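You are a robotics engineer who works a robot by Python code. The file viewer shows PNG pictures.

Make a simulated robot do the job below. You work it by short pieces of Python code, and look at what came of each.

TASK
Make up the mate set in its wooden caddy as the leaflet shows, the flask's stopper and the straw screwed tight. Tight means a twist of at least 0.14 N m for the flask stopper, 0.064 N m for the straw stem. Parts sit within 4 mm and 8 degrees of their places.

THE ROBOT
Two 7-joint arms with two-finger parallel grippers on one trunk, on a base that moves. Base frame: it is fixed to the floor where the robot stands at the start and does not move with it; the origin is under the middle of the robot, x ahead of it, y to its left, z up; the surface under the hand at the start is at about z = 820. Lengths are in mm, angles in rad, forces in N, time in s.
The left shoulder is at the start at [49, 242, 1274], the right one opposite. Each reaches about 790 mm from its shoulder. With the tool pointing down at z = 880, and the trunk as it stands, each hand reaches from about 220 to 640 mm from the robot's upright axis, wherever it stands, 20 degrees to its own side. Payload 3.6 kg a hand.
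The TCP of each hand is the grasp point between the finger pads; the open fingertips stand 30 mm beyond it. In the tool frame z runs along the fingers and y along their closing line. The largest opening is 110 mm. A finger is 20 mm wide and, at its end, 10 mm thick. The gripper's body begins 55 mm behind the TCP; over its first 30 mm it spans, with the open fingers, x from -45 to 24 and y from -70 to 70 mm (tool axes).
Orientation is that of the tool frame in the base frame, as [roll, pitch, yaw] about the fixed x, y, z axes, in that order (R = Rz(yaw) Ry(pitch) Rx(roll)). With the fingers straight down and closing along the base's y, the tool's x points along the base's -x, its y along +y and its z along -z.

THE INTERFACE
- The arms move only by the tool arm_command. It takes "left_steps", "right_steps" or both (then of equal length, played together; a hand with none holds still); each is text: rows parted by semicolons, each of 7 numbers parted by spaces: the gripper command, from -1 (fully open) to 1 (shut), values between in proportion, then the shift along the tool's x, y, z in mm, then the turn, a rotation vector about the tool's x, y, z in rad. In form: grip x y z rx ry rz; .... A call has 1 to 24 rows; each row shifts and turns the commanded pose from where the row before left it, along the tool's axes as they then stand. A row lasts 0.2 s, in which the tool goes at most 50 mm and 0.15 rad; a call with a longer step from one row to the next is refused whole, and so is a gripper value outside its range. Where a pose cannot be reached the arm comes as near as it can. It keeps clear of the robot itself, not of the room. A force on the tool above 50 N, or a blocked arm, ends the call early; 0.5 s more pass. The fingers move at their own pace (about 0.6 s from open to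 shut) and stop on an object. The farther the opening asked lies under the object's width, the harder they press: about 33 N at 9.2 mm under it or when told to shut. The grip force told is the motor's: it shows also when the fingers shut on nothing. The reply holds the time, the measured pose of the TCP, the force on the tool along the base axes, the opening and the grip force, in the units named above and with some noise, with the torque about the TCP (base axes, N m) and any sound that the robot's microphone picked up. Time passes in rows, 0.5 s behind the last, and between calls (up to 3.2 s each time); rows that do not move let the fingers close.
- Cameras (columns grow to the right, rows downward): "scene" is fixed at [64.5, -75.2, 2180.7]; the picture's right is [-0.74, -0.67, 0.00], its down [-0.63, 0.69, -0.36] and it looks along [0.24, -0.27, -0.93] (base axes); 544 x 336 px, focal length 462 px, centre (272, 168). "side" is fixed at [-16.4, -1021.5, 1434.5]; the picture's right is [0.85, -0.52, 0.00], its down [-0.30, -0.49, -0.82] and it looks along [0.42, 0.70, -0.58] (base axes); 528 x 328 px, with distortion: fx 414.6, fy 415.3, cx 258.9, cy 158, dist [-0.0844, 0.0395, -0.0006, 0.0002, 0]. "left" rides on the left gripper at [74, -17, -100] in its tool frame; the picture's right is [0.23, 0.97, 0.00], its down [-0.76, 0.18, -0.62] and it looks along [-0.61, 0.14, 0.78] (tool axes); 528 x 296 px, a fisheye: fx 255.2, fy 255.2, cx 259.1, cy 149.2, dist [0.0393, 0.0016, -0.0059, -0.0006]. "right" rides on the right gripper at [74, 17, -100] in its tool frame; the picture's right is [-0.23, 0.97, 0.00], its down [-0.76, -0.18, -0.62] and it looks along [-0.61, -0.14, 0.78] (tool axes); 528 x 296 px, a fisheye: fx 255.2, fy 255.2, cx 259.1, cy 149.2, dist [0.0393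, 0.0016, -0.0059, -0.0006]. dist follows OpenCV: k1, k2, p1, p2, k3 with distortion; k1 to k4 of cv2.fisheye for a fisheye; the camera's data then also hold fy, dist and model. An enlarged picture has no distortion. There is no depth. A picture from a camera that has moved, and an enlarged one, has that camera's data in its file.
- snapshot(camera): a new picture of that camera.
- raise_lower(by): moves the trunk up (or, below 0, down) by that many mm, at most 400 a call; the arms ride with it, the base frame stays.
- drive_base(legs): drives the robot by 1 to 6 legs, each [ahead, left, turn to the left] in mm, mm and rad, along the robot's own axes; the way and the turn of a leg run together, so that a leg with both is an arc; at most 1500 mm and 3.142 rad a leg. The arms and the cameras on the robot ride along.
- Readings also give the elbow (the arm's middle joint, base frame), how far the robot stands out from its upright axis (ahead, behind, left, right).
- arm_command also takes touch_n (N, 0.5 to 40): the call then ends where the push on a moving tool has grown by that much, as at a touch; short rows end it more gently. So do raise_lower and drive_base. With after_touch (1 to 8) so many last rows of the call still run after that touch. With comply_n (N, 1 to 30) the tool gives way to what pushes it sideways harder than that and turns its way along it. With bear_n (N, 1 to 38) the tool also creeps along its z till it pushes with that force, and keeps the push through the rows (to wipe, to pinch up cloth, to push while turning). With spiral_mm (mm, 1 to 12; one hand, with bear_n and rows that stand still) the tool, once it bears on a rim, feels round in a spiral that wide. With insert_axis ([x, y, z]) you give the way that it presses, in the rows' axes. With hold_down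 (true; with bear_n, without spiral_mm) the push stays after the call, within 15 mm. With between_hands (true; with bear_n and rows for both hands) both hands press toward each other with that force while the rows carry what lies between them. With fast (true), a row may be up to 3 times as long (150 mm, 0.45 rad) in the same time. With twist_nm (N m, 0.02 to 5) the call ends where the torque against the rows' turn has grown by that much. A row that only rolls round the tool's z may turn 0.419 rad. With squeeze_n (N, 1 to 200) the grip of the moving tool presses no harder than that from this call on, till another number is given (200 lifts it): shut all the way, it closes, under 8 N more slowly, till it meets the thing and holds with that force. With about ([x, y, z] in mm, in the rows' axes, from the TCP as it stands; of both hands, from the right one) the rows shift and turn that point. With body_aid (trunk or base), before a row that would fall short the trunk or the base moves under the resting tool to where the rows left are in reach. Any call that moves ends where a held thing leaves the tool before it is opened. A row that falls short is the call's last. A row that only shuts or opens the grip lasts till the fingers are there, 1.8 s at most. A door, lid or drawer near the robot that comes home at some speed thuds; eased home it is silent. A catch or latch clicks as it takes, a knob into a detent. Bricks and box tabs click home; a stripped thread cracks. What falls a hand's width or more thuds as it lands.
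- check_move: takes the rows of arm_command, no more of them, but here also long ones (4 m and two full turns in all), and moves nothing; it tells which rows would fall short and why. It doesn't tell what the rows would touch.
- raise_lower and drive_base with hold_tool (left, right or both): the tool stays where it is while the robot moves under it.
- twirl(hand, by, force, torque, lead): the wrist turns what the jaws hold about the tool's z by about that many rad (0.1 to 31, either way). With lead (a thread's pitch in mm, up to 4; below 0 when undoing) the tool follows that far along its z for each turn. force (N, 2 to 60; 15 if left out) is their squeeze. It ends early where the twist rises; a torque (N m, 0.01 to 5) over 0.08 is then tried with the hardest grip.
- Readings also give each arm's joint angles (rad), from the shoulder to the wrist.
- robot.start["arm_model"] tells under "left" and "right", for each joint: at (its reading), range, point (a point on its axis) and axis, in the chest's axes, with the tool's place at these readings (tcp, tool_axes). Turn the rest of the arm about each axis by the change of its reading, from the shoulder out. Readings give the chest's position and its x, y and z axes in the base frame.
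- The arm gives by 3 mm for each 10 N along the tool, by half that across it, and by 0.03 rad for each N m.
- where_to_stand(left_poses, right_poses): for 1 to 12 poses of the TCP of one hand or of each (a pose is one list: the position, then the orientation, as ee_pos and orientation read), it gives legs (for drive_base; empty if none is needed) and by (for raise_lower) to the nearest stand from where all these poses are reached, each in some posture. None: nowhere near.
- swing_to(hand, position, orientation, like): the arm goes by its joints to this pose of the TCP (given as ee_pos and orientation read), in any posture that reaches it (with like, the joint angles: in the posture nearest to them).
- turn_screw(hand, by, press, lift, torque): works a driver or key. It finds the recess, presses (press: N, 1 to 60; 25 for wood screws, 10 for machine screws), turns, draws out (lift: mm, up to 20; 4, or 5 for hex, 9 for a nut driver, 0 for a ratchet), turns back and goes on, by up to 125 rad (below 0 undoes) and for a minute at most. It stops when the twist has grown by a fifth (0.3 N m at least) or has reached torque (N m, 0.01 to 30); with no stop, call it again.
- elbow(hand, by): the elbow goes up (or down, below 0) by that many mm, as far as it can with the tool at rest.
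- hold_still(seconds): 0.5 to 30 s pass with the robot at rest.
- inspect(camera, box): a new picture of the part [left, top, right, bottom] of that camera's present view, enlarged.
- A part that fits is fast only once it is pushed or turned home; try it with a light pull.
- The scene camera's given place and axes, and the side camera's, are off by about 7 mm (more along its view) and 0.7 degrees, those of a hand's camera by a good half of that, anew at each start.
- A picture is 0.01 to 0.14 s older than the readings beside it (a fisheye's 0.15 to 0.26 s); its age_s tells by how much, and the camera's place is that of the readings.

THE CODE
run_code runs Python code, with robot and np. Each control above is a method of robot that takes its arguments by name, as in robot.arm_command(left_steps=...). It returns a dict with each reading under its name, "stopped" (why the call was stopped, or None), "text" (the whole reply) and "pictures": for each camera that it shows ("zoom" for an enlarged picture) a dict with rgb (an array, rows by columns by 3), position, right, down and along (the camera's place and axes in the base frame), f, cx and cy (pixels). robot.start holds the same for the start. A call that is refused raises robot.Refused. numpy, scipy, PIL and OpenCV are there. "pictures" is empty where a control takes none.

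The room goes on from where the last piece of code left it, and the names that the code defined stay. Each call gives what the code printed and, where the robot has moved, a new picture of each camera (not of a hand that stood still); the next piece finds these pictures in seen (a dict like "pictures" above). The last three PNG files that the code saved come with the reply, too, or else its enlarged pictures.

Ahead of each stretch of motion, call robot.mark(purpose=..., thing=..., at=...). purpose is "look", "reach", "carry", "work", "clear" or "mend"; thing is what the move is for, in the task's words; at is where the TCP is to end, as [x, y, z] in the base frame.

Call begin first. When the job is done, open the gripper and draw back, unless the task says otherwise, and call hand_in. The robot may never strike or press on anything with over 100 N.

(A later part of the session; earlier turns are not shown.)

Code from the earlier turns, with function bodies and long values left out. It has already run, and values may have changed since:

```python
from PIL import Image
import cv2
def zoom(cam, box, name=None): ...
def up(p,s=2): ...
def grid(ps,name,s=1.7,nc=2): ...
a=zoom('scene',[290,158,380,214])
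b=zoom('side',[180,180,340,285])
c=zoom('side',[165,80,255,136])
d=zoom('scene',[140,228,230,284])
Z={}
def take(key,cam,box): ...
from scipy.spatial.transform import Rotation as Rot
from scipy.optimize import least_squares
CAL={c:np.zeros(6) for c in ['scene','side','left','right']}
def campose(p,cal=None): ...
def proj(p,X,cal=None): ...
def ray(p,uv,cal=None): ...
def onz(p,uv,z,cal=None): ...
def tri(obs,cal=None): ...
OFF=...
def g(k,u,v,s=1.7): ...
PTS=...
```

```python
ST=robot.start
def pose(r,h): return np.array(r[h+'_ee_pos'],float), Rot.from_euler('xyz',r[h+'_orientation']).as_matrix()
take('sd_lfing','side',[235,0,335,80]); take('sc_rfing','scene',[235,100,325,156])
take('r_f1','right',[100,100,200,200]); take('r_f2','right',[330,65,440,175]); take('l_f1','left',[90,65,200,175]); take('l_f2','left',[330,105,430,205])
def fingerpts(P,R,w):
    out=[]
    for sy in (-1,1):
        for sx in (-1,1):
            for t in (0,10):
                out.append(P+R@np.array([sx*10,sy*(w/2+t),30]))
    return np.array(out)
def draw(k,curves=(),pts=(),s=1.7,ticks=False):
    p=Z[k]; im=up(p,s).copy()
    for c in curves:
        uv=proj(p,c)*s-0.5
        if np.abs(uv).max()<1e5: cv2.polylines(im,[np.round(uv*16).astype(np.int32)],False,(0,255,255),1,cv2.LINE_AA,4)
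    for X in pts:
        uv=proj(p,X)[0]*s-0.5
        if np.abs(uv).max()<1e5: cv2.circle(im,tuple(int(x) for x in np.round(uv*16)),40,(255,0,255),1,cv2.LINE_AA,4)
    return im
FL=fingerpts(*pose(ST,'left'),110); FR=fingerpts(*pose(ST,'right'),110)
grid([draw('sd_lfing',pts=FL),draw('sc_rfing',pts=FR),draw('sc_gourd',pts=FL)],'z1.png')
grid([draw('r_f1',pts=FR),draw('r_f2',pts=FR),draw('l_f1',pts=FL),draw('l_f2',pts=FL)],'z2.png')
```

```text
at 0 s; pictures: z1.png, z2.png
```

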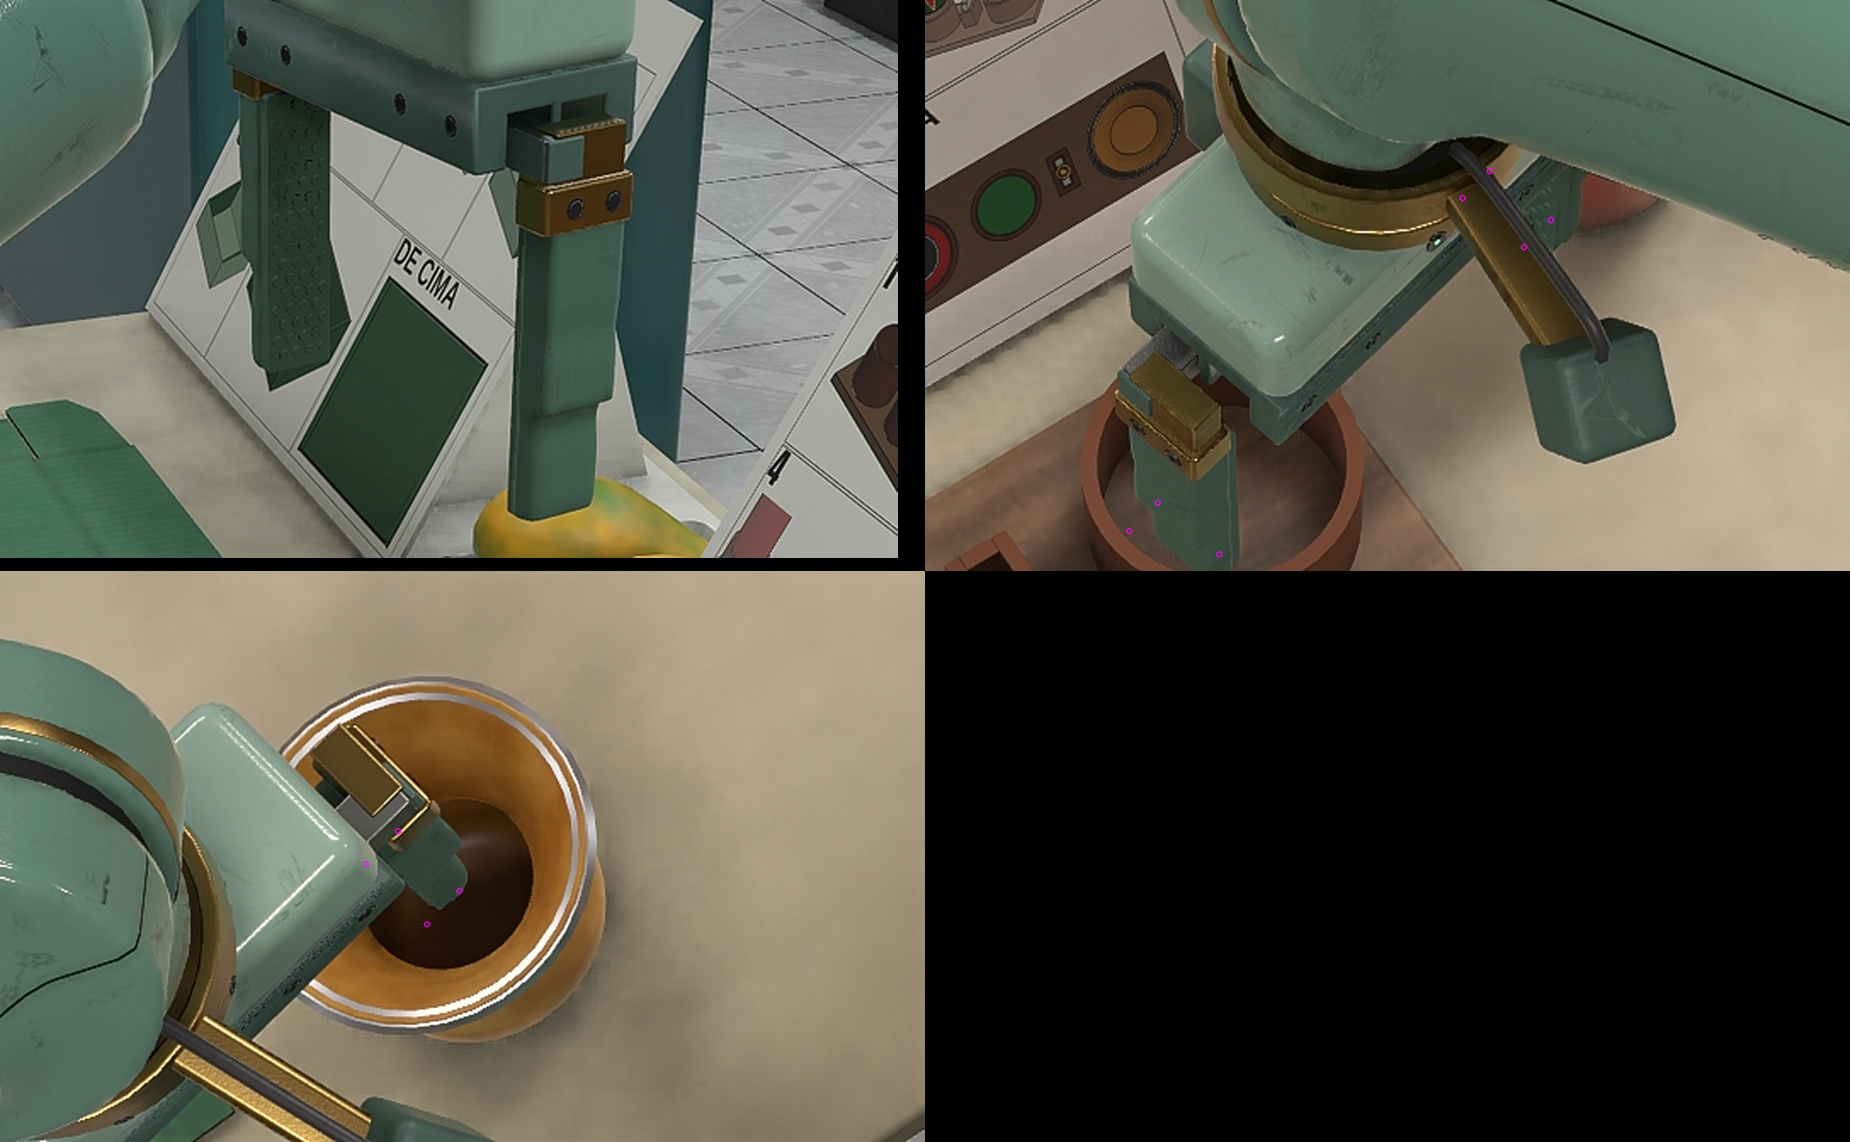

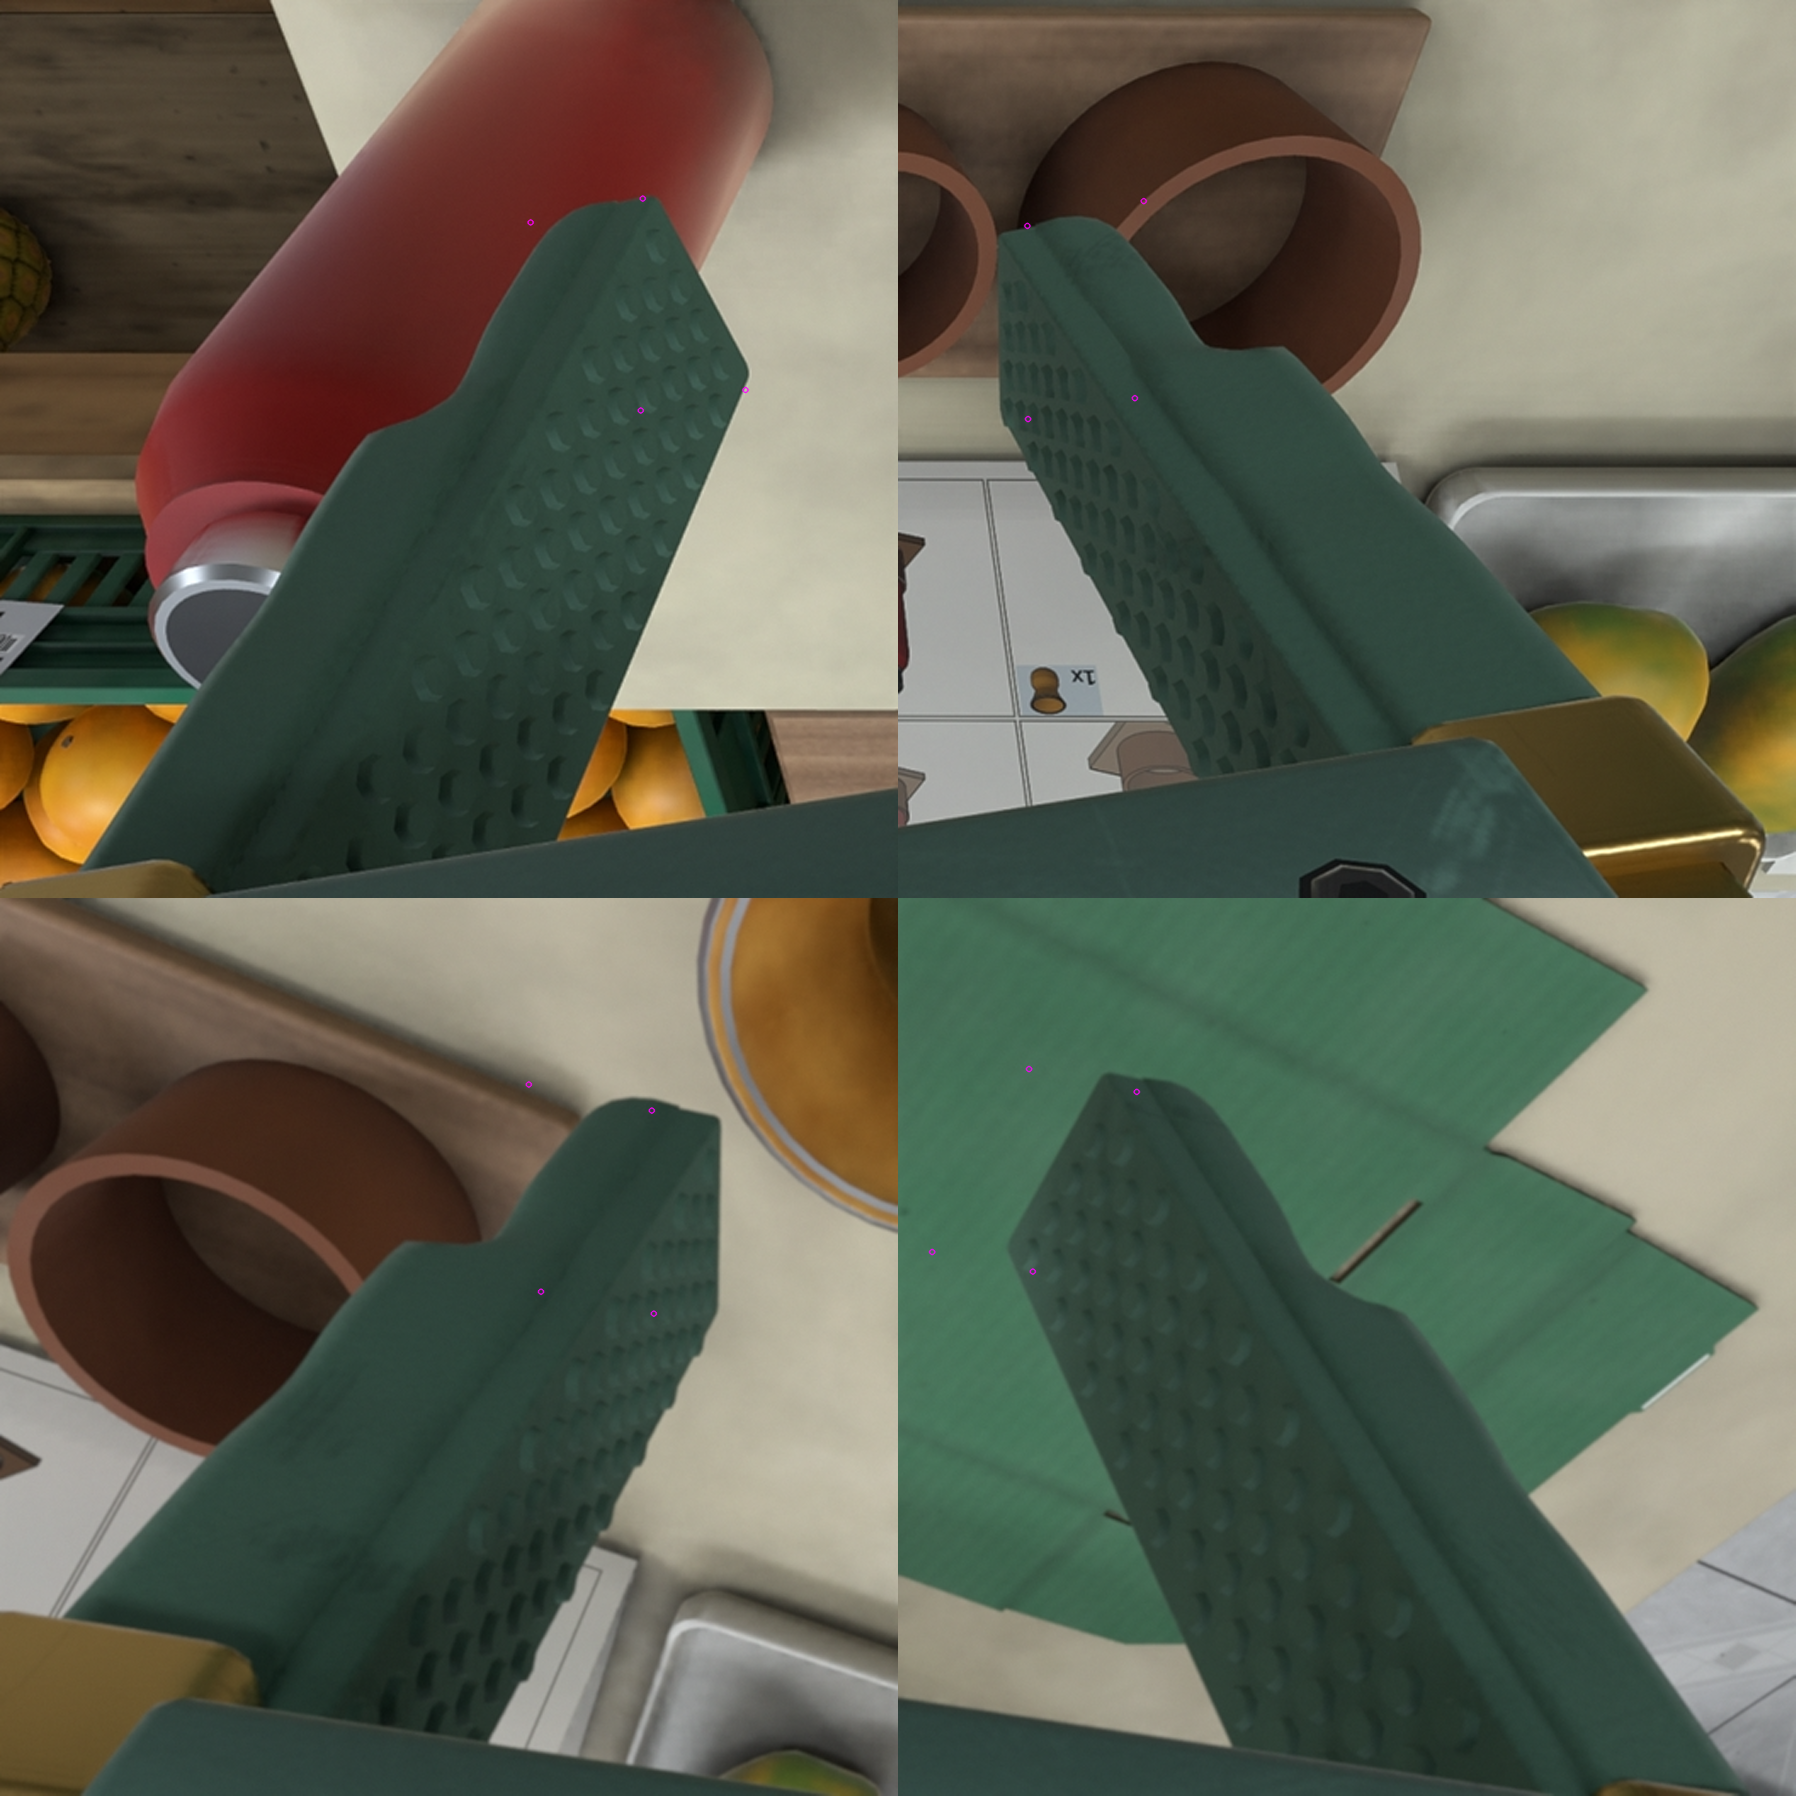

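```python
take('r_s1','right',[90,190,180,250]); take('r_s2','right',[305,160,415,220]); take('l_s1','left',[100,175,220,235]); take('l_s2','left',[360,200,445,260])
grid([Z['r_s1'],Z['r_s2'],Z['l_s1'],Z['l_s2']],'z1.png')
take('sc_leaf','scene',[100,30,280,190]); take('sd_leaf','side',[290,15,470,200]); take('r_leaf','right',[200,105,370,200]); take('l_leaf','left',[0,90,110,260])
grid([up(Z['sc_leaf'],3)],'z2.png',nc=1);grid([up(Z['sd_leaf'],3)],'z3.png',nc=1)
```

```text
at 0 s; pictures: z1.png, z2.png, z3.png
```

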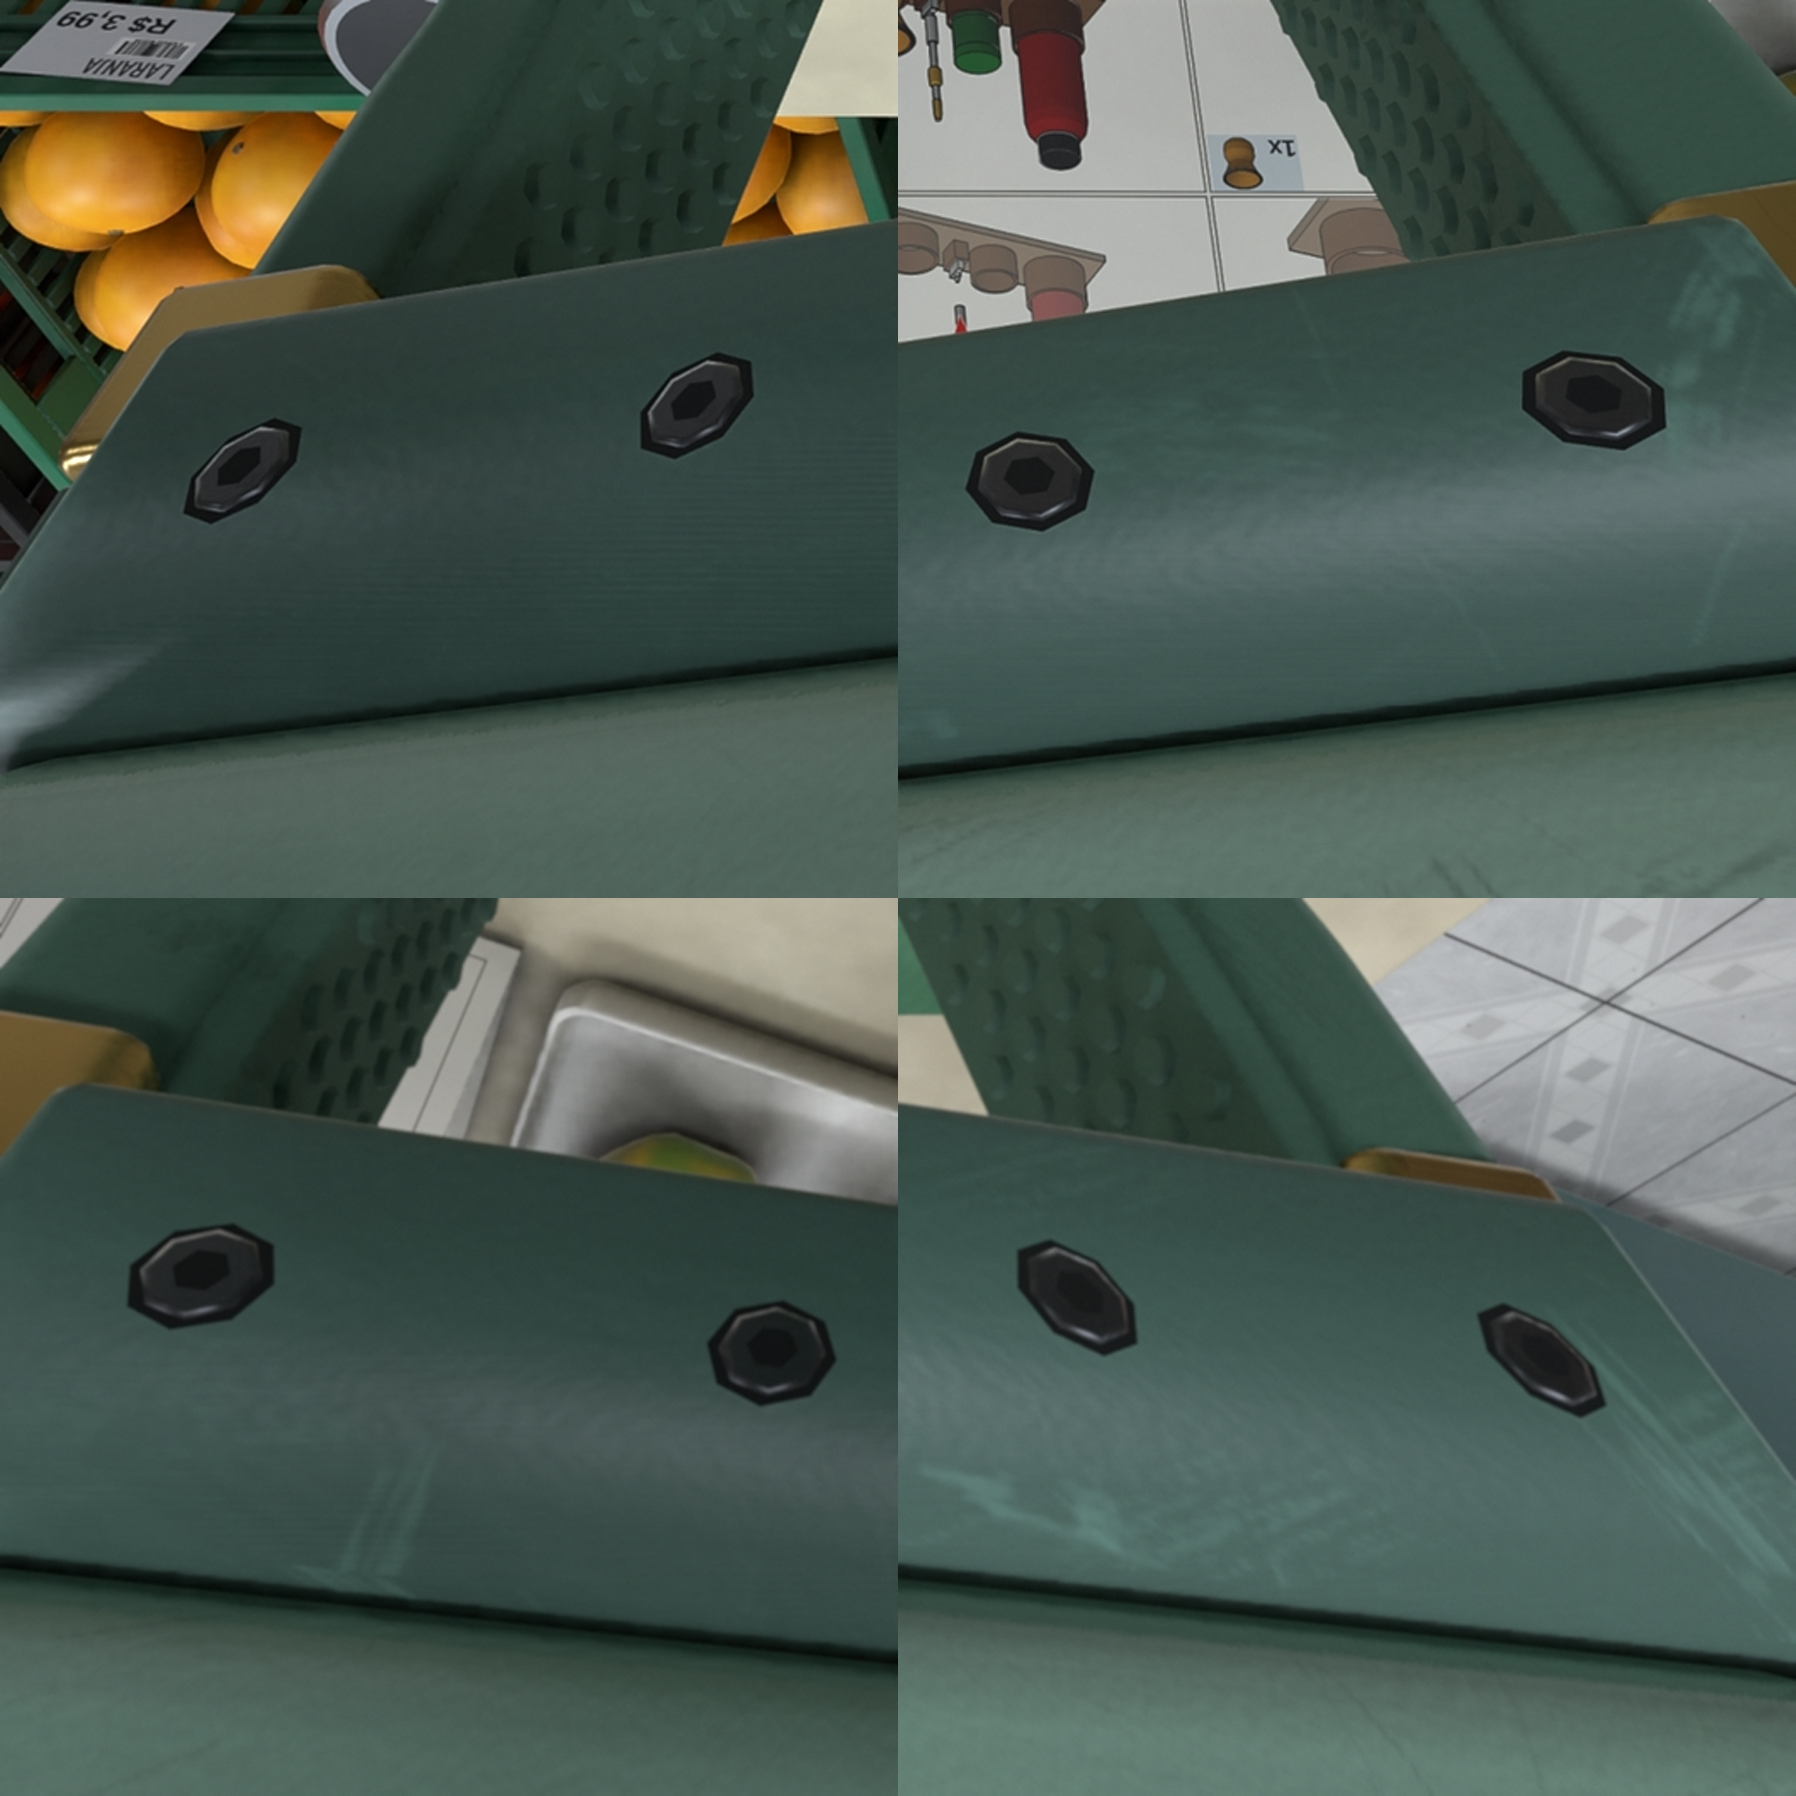

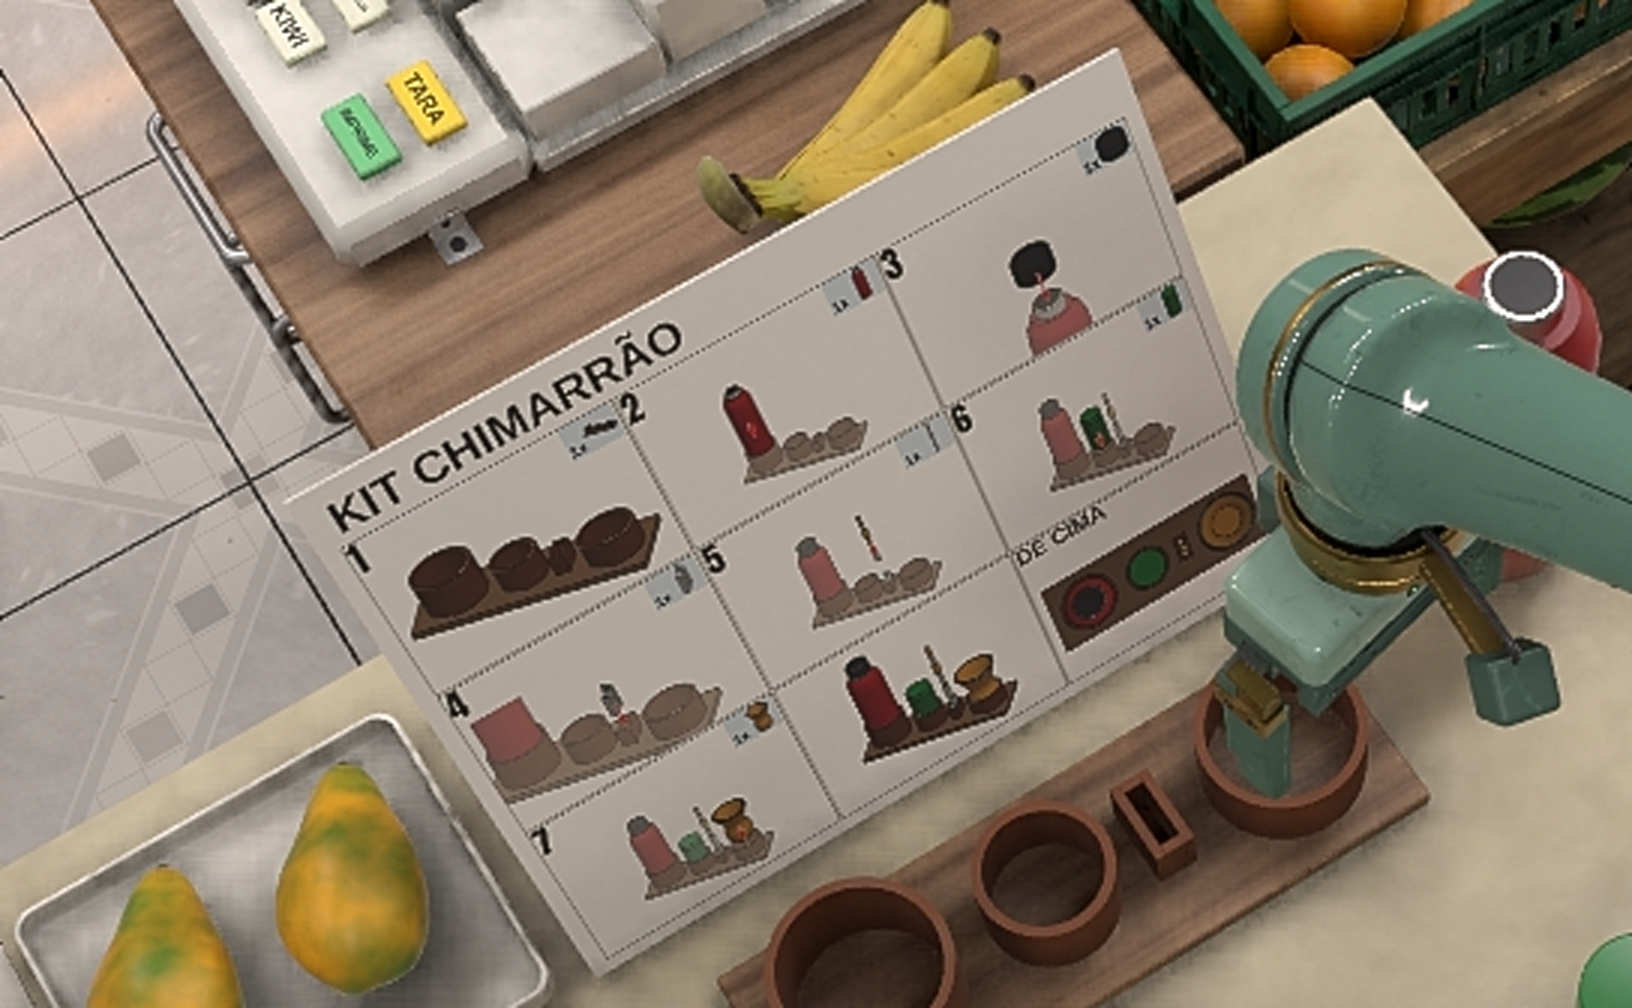

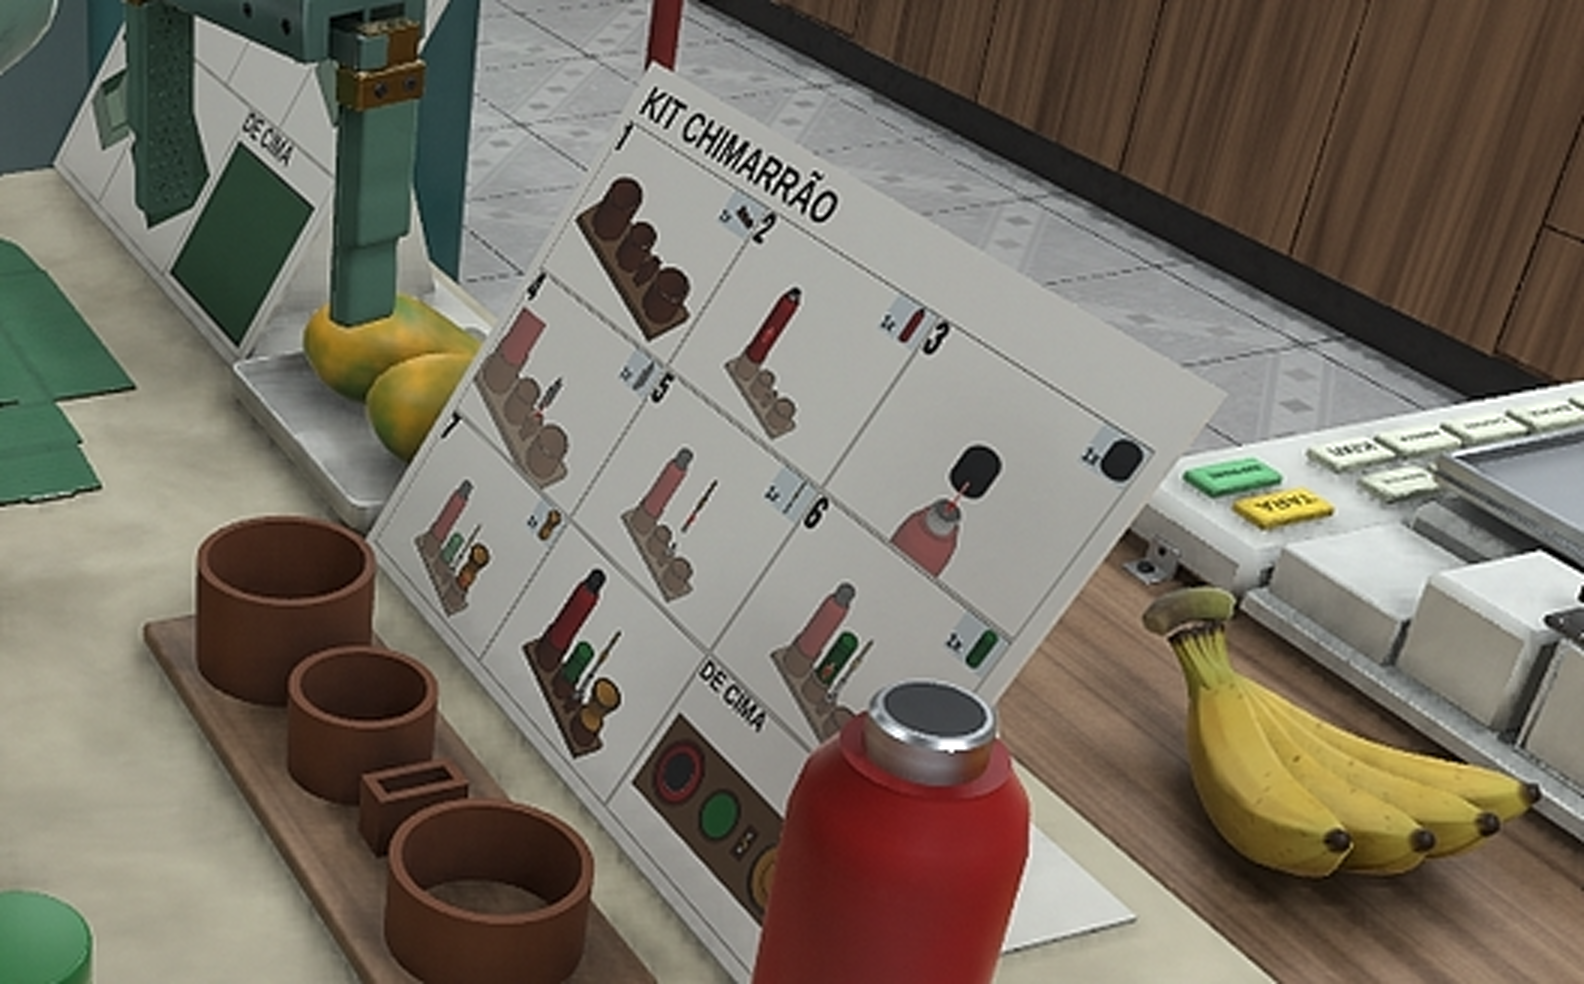

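```python
OFF.update({'sd_lfing':(0,0),'sc_rfing':(925,0),'r_f1':(0,0),'r_f2':(898,0),'l_f1':(0,898),'l_f2':(898,898),'r_s1':(0,0),'r_s2':(898,0),'l_s1':(0,898),'l_s2':(898,898),'sc_leaf':(0,0),'sd_leaf':(0,0)})
PTS['card1']=[g('sd_gourd',851,824),g('r_gourd',1140,1657)]
PTS['leafTL']=[g('sc_leaf',285,504,3),g('sd_leaf',651,64,3)]
PTS['leafTR']=[g('sc_leaf',1118,52,3),g('sd_leaf',1225,395,3)]
PTS['leafX11']=[g('sc_leaf',696,549,3),g('sd_leaf',660,368,3)]
PTS['leafX12']=[g('sc_leaf',946,407,3),g('sd_leaf',815,491,3)]
PTS['leafX21']=[g('sc_leaf',771,690,3),g('sd_leaf',569,520,3),g('r_s2',1208,194),g('r_f2',1017,718)]
PTS['leafX22']=[g('sc_leaf',1010,552,3),g('sd_leaf',706,653,3),g('r_caddy',293,810),g('l_caddy',1282,1612)]
PTS['leafG']=[g('sc_rfing',1006,205),g('sd_flasktop',81,1228),g('r_caddy',174,723),g('l_caddy',1213,1510)]
PTS['leafBL']=[g('sc_leaf',606,958,3),g('l_s1',487,962),g('l_f1',602,1570)]
PTS['hole']=[g('sc_leaf',458,244,3),g('sd_leaf',1146,568,3)]
for k in ['ringA','ringB','ringC','gourdtop','plate_nm','plate_np']: PTS.pop(k,None)
POSES={'R0':pose(ST,'right'),'L0':pose(ST,'left')}
for k,p in Z.items():
    if p['cam']=='right': p['pose']='R0'
    if p['cam']=='left': p['pose']='L0'
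def toolpt(name,T,w=110):
    if name[0]=='p': # pad corner  p+- : x sign, y sign
        sx=1 if name[1]=='+' else -1; sy=1 if name[2]=='+' else -1
        return np.array([sx*T[0],sy*(w/2+T[1]),T[2]])
    i=int(name[1]); y=[-T[4],-T[5],T[5],T[4]][i]
    return np.array([T[3],y,T[6]])
TOBS=[('R0','p+-',g('r_f1',653,194),110),('R0','p--',g('r_f1',751,373),110),('R0','p++',g('r_f2',999,235),110),('R0','p-+',g('r_f2',1001,417),110),
('L0','p+-',g('l_f1',721,1117),110),('L0','p--',g('l_f1',718,1311),110),('L0','p++',g('l_f2',1106,1071),110),('L0','p-+',g('l_f2',1007,1246),110),
('R0','s0',g('r_s1',242.5,470.5),110),('R0','s1',g('r_s1',697,405),110),('R0','s2',g('r_s2',1030,481),110),('R0','s3',g('r_s2',1594,400),110),
('L0','s0',g('l_s1',201,1276),110),('L0','s1',g('l_s1',772,1353),110),('L0','s2',g('l_s2',1077.5,1297.5),110),('L0','s3',g('l_s2',1542,1360),110),
('R0','s3',g('sd_lfing',241,36),110),('R0','s2',g('sd_lfing',285,55),110),('R0','s1',g('sd_lfing',400,103),110),('R0','s0',g('sd_lfing',450,125),110),
('R0','p++',g('sd_lfing',270,372),110),('R0','p-+',g('sd_lfing',332,362),110),
('R0','s3',g('sc_rfing',1308,404),110),('R0','s2',g('sc_rfing',1373,341),110),('R0','s1',g('sc_rfing',1527,192),110),
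('L0','s0',g('sc_gourd',1291,913),110),('L0','s1',g('sc_gourd',1217,987),110)]
T0=np.array([9,-3,30,24,50,27,-62.])
for ps,n,(k,uv),w in TOBS:
    if Z[k]['cam'] in('left','right'):
        P,R=POSES[ps]; t,d=ray(Z[k],uv); t=R.T@(t-P); d=R.T@d[0]
        print(ps,n, t+d*((30-t[2])/d[2]) if n[0]=='p' else t+d*((24-t[0])/d[0]))
```

```text
R0 p+- [ 10.21 -53.99  30.  ]
R0 p-- [ -8.39 -53.76  30.  ]
R0 p++ [ 9.71 52.52 30.  ]
R0 p-+ [-9.17 52.45 30.  ]
L0 p+- [ 10.74 -49.3   30.  ]
L0 p-- [ -8.38 -49.25  30.  ]
L0 p++ [11.31 61.45 30.  ]
L0 p-+ [-7.81 61.38 30.  ]
R0 s0 [ 24.   -43.   -60.79]
R0 s1 [ 24.   -23.81 -60.88]
R0 s2 [ 24.    22.68 -61.1 ]
R0 s3 [ 24.    41.83 -61.21]
L0 s0 [ 24.   -39.19 -63.47]
L0 s1 [ 24.   -18.47 -63.33]
L0 s2 [ 24.    32.02 -63.03]
L0 s3 [ 24.    52.82 -62.89]
at 0 s; pictures: none, as the robot has not moved
```

```python
T0=np.array([9.5,0,30,23,44,24,-61.]); TS=np.array([0.7,0.5,0.7,1.5,5,5,4])
CIRC={}   # name -> [x,y,z,r]
COBS=[]   # (name, pickey, uv array)
EXTRA=[]
CAMS=['scene','side','left','right']
PSIG={'scene':np.array([6,6,10,.012,.012,.012]),'side':np.array([6,6,10,.012,.012,.012]),'left':np.array([4,4,5,.006,.006,.006]),'right':np.array([4,4,5,.006,.006,.006])}
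PX={k:tri(o)[0] for k,o in PTS.items()}; TT=T0.copy(); DP={}
def campose(p,cal=None):
    cal=CAL if cal is None else cal
    if '_R' not in p:
        R=np.array([p['right'],p['down'],p['along']],float).T
        U,_,Vt=np.linalg.svd(R); p['_R']=U@Vt
    R=p['_R']; d=cal[p['cam']]
    t,R=np.array(p['position'])+R@d[:3], R@cv2.Rodrigues(np.array(d[3:]))[0]
    return t,R
def circres(p,uv,c,cal=None):
    X=onz(p,uv,c[2],cal); d=X[:,:2]-c[:2]; r=np.linalg.norm(d,axis=1); n=d/r[:,None]
    Q=np.c_[c[:2]+n*c[3],np.full(len(n),c[2])]; Tn=np.c_[-n[:,1],n[:,0],np.zeros(len(n))]
    a=proj(p,Q,cal); b=proj(p,Q+0.1*Tn,cal); t=b-a; t/=np.linalg.norm(t,axis=1)[:,None]
    return (uv-a)[:,0]*t[:,1]-(uv-a)[:,1]*t[:,0]
def BA(verbose=True):
    global TT
    for k,o in PTS.items():
        if k not in PX: PX[k]=tri(o)[0]
    pk=list(PTS); ck=sorted(set(c[0] for c in COBS)); sk=list(POSES)
    x0=np.concatenate([CAL[c] for c in CAMS]+[TT]+[PX[k] for k in pk]+[CIRC[k] for k in ck]+[DP.get(k,np.zeros(3)) for k in sk])
    def unpack(x):
        cal={c:x[6*i:6*i+6] for i,c in enumerate(CAMS)}; T=x[24:31]; o=31
        px={k:x[o+3*i:o+3*i+3] for i,k in enumerate(pk)}; o+=3*len(pk)
        cc={k:x[o+4*i:o+4*i+4] for i,k in enumerate(ck)}; o+=4*len(ck)
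        dp={k:x[o+3*i:o+3*i+3] for i,k in enumerate(sk)}
        return cal,T,px,cc,dp
    def f(x,det=False):
        cal,T,px,cc,dp=unpack(x); r=[];lab=[]
        for c in CAMS: r.append(cal[c]/PSIG[c]); lab.append('prior '+c)
        r.append((T-T0)/TS); lab.append('priorT')
        for k in sk: r.append(dp[k]/0.5); lab.append('dp'+k)
        for k in pk:
            for kk,uv in PTS[k]: r.append((proj(Z[kk],px[k],cal)[0]-uv)/0.8); lab.append(k+' '+kk)
        for ps,n,(k,uv),w in TOBS:
            P,R=POSES[ps]; own=Z[k].get('pose')==ps
            r.append((proj(Z[k],P+dp[ps]+R@toolpt(n,T,w),cal)[0]-uv)/((2.0 if n[0]=='p' else 1.0) if own else (1.5 if n[0]=='p' else 1.0))); lab.append(ps+n+' '+k)
        for n,k,uv in COBS:
            r.append(circres(Z[k],uv,cc[n],cal)/0.7); lab.append(n+' '+k)
        for e in EXTRA: r.append(np.atleast_1d(e(px,cc))); lab.append('extra')
        return (r,lab) if det else np.concatenate(r)
    xs=np.ones(len(x0)); 
    for i in range(4): xs[6*i+3:6*i+6]=0.002
    s=least_squares(f,x0,loss='soft_l1',f_scale=1.5,x_scale=xs,max_nfev=30)
    cal,T,px,cc,dp=unpack(s.x); CAL.update({c:v.copy() for c,v in cal.items()}); TT=T.copy(); PX.update(px); CIRC.update(cc); DP.update(dp)
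    if verbose:
        for c in CAMS: print(c,CAL[c][:3],np.degrees(CAL[c][3:]))
        print('T',TT,'DP',DP)
        r,lab=f(s.x,True)
        print('big:',[(l,round(float(np.sqrt(np.mean(a**2))),1)) for a,l in zip(r,lab) if np.sqrt(np.mean(a**2))>1.3])
    return s
import time; t0=time.time(); s=BA(); print(time.time()-t0)
for k in PTS: print(k,PX[k])
```

```text
scene [ 0.12 -2.96  1.43] [-0.14 -0.2  -0.66]
side [-2.38  6.16 -0.88] [0.35 0.14 0.49]
left [-7.34 -0.84 -1.68] [-0.14 -0.12  0.33]
right [ 1.29 -0.71 -8.38] [-0.41 -0.25 -0.12]
T [  9.77   0.85  30.05  23.61  45.83  25.13 -64.24] DP {'R0': array([-1.44,  0.12,  0.08]), 'L0': array([-0.29, -1.14, -0.05])}
big: [('dpR0', 1.7), ('dpL0', 1.4), ('slot_fp sc_caddy', 1.3), ('slot_nm sd_caddy', 1.6), ('blk_fp sc_stand', 4.3), ('blk_fp l_caddy', 6.0), ('leafTR sc_leaf', 2.6), ('leafX11 sc_leaf', 1.9), ('leafX11 sd_leaf', 1.4), ('leafX12 sc_leaf', 2.3), ('leafBL sc_leaf', 3.5), ('leafBL l_s1', 1.5), ('hole sc_leaf', 3.8), ('hole sd_leaf', 1.6)]
4.953763484954834
slot_fm [ 514.68 -425.22  866.28]
slot_fp [ 519.75 -404.62  867.02]
slot_np [ 477.59 -395.37  867.54]
slot_nm [ 472.95 -415.8   866.58]
stemtop [ 296.21 -328.19  992.  ]
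filtertop [ 313.69 -254.02  888.62]
flasktop [ 494.6  -664.32 1048.1 ]
tintop [ 251.27 -483.42  931.81]
stoptop [ 248.65 -585.54  848.31]
card1 [555.4  -32.63 832.25]
blk_fp [ 340.38 -233.82  821.8 ]
blk_np [ 303.17 -220.68  845.84]
sblk_fp [ 317.5  -316.19  867.85]
sblk_np [ 283.16 -306.77  869.32]
sblk_nm [ 275.24 -341.45  867.51]
leafTL [ 787.42 -205.82 1090.74]
leafTR [ 692.26 -613.21 1088.41]
leafX11 [ 696.23 -331.08  991.57]
leafX12 [ 665.53 -461.62  991.03]
leafX21 [ 656.91 -320.43  912.59]
leafX22 [ 629.14 -448.76  910.45]
leafG [ 590.84 -504.04  868.7 ]
leafBL [ 660.95 -185.22  819.92]
hole [1018.26 -409.39  821.45]
at 0 s; pictures: none, as the robot has not moved
```

```python
from scipy import ndimage as ndi
def gray(p):
    if '_g' not in p: p['_g']=p['rgb'].astype(np.float32).mean(2)
    return p['_g']
def sample(im,uv):
    return ndi.map_coordinates(im,[uv[...,1]-0.5,uv[...,0]-0.5],order=1,mode='nearest')
def samecam(k1,k2,uv,h=20):
    p,q=Z[k1],Z[k2]
    u,v=np.meshgrid(uv[0]+np.arange(-h,h),uv[1]+np.arange(-h,h)); U=np.stack([u,v],-1)
    V=(U-[p['cx'],p['cy']])/p['f']*q['f']+[q['cx'],q['cy']]
    a=sample(gray(p),U).astype(np.float32); b=sample(gray(q),V).astype(np.float32)
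    W=np.eye(2,3,dtype=np.float32); cc,W=cv2.findTransformECC(a,b,W,cv2.MOTION_TRANSLATION); return round(cc,3),W[:,2]
print(samecam('sc_leaf','sc_caddy',(382,262)), samecam('sc_leaf','sc_flask',(508,95)), samecam('sc_leaf','sc_rfing',(390,190)))
print(samecam('sd_leaf','sd_caddy',(135,260)), samecam('sd_leaf','sd_flasktop',(310,236)), samecam('sd_leaf','sd_lfing',(120,40)))
print(samecam('r_caddy','r_f2',(440,290)), samecam('r_caddy','r_s2',(300,460),15))
for k in ['sc_leaf','sc_caddy','sd_leaf','sd_caddy','r_caddy']: print(k,{a:b for a,b in Z[k].items() if a in('f','cx','cy')}, [list(Z[k][a]) for a in ('right','down','along')])
for kk,uv in PTS['hole']+PTS['leafBL']+PTS['leafTR']: pass
grid([draw('sc_leaf',pts=list(PX.values()),s=3)],'z2.png',nc=1);grid([draw('sd_leaf',pts=list(PX.values()),s=3)],'z3.png',nc=1)
```

```text
(0.995, array([-0.06, -0.08], dtype=float32)) (0.992, array([-0.06,  0.07], dtype=float32)) (0.998, array([-0.01, -0.01], dtype=float32))
(0.989, array([-0.19,  0.28], dtype=float32)) (0.988, array([-0.18,  0.22], dtype=float32)) (0.996, array([-0.1 ,  0.03], dtype=float32))
Traceback (most recent call last):
  File "code10", line 16, in <module>
    print(samecam('r_caddy','r_f2',(440,290)), samecam('r_caddy','r_s2',(300,460),15))
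                                               ~~~~~~~^^^^^^^^^^^^^^^^^^^^^^^^^^^^^^^
  File "code10", line 13, in samecam
    W=np.eye(2,3,dtype=np.float32); cc,W=cv2.findTransformECC(a,b,W,cv2.MOTION_TRANSLATION); return round(cc,3),W[:,2]
                                         ~~~~~~~~~~~~~~~~~~~~^^^^^^^^^^^^^^^^^^^^^^^^^^^^^^
cv2.error: OpenCV(4.12.0) /io/opencv/modules/video/src/ecc.cpp:574: error: (-7:Iterations do not converge) NaN encountered. in function 'findTransformECC'
at 0 s; pictures: none, as the robot has not moved
```

```python
RAW={c:dict(ST['pictures'][c],cam=c) for c in CAMS}
def rawproj(p,X):
    t,R=campose(p); Y=(np.atleast_2d(X)-t)@R
    fx=p['f']; fy=p.get('fy',fx)
    if p.get('model')=='fisheye':
        r=np.hypot(Y[:,0],Y[:,1]); th=np.arctan2(r,Y[:,2]); k=p['dist']
        td=th*(1+k[0]*th**2+k[1]*th**4+k[2]*th**6+k[3]*th**8); td=np.where(th>1.5,3,td)
        return np.c_[p['cx']+fx*td*Y[:,0]/r,p['cy']+fy*td*Y[:,1]/r]
    x=Y[:,0]/Y[:,2]; y=Y[:,1]/Y[:,2]
    if 'dist' in p:
        k1,k2,p1,p2,k3=p['dist']; r2=x*x+y*y; s=1+k1*r2+k2*r2**2+k3*r2**3
        x,y=x*s+2*p1*x*y+p2*(r2+2*x*x), y*s+p1*(r2+2*y*y)+2*p2*x*y
    return np.c_[p['cx']+fx*x,p['cy']+fy*y]
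def rectraw(p,O,U,V,nu,nv):
    a,b=np.meshgrid(np.arange(nu),np.arange(nv)); X=O+a.reshape(-1,1)*U+b.reshape(-1,1)*V
    uv=rawproj(p,X).reshape(nv,nu,2).astype(np.float32)-0.5
    return cv2.remap(p['rgb'],uv[...,0],uv[...,1],cv2.INTER_CUBIC)
ims=[rectraw(RAW[c],np.array([900,500,821.]),np.array([0,-1.5,0]),np.array([-1.5,0,0]),900,520) for c in CAMS]
grid(ims,'z1.png')
ims=[rectraw(RAW[c],np.array([2000,1800,0.]),np.array([0,-4,0]),np.array([-4,0,0]),900,700) for c in CAMS]
grid(ims,'z2.png')
print({a:b for a,b in RAW['scene'].items() if a not in('rgb','_R')})
```

```text
{'position': array([  64.5,  -75.2, 2180.7]), 'right': array([-0.74, -0.67,  0.  ]), 'down': array([-0.63,  0.69, -0.36]), 'along': array([ 0.24, -0.27, -0.93]), 'f': 461.6, 'cx': 272.0, 'cy': 168.0, 'age_s': 0.11, 'cam': 'scene'}
at 0 s; pictures: z1.png, z2.png
```

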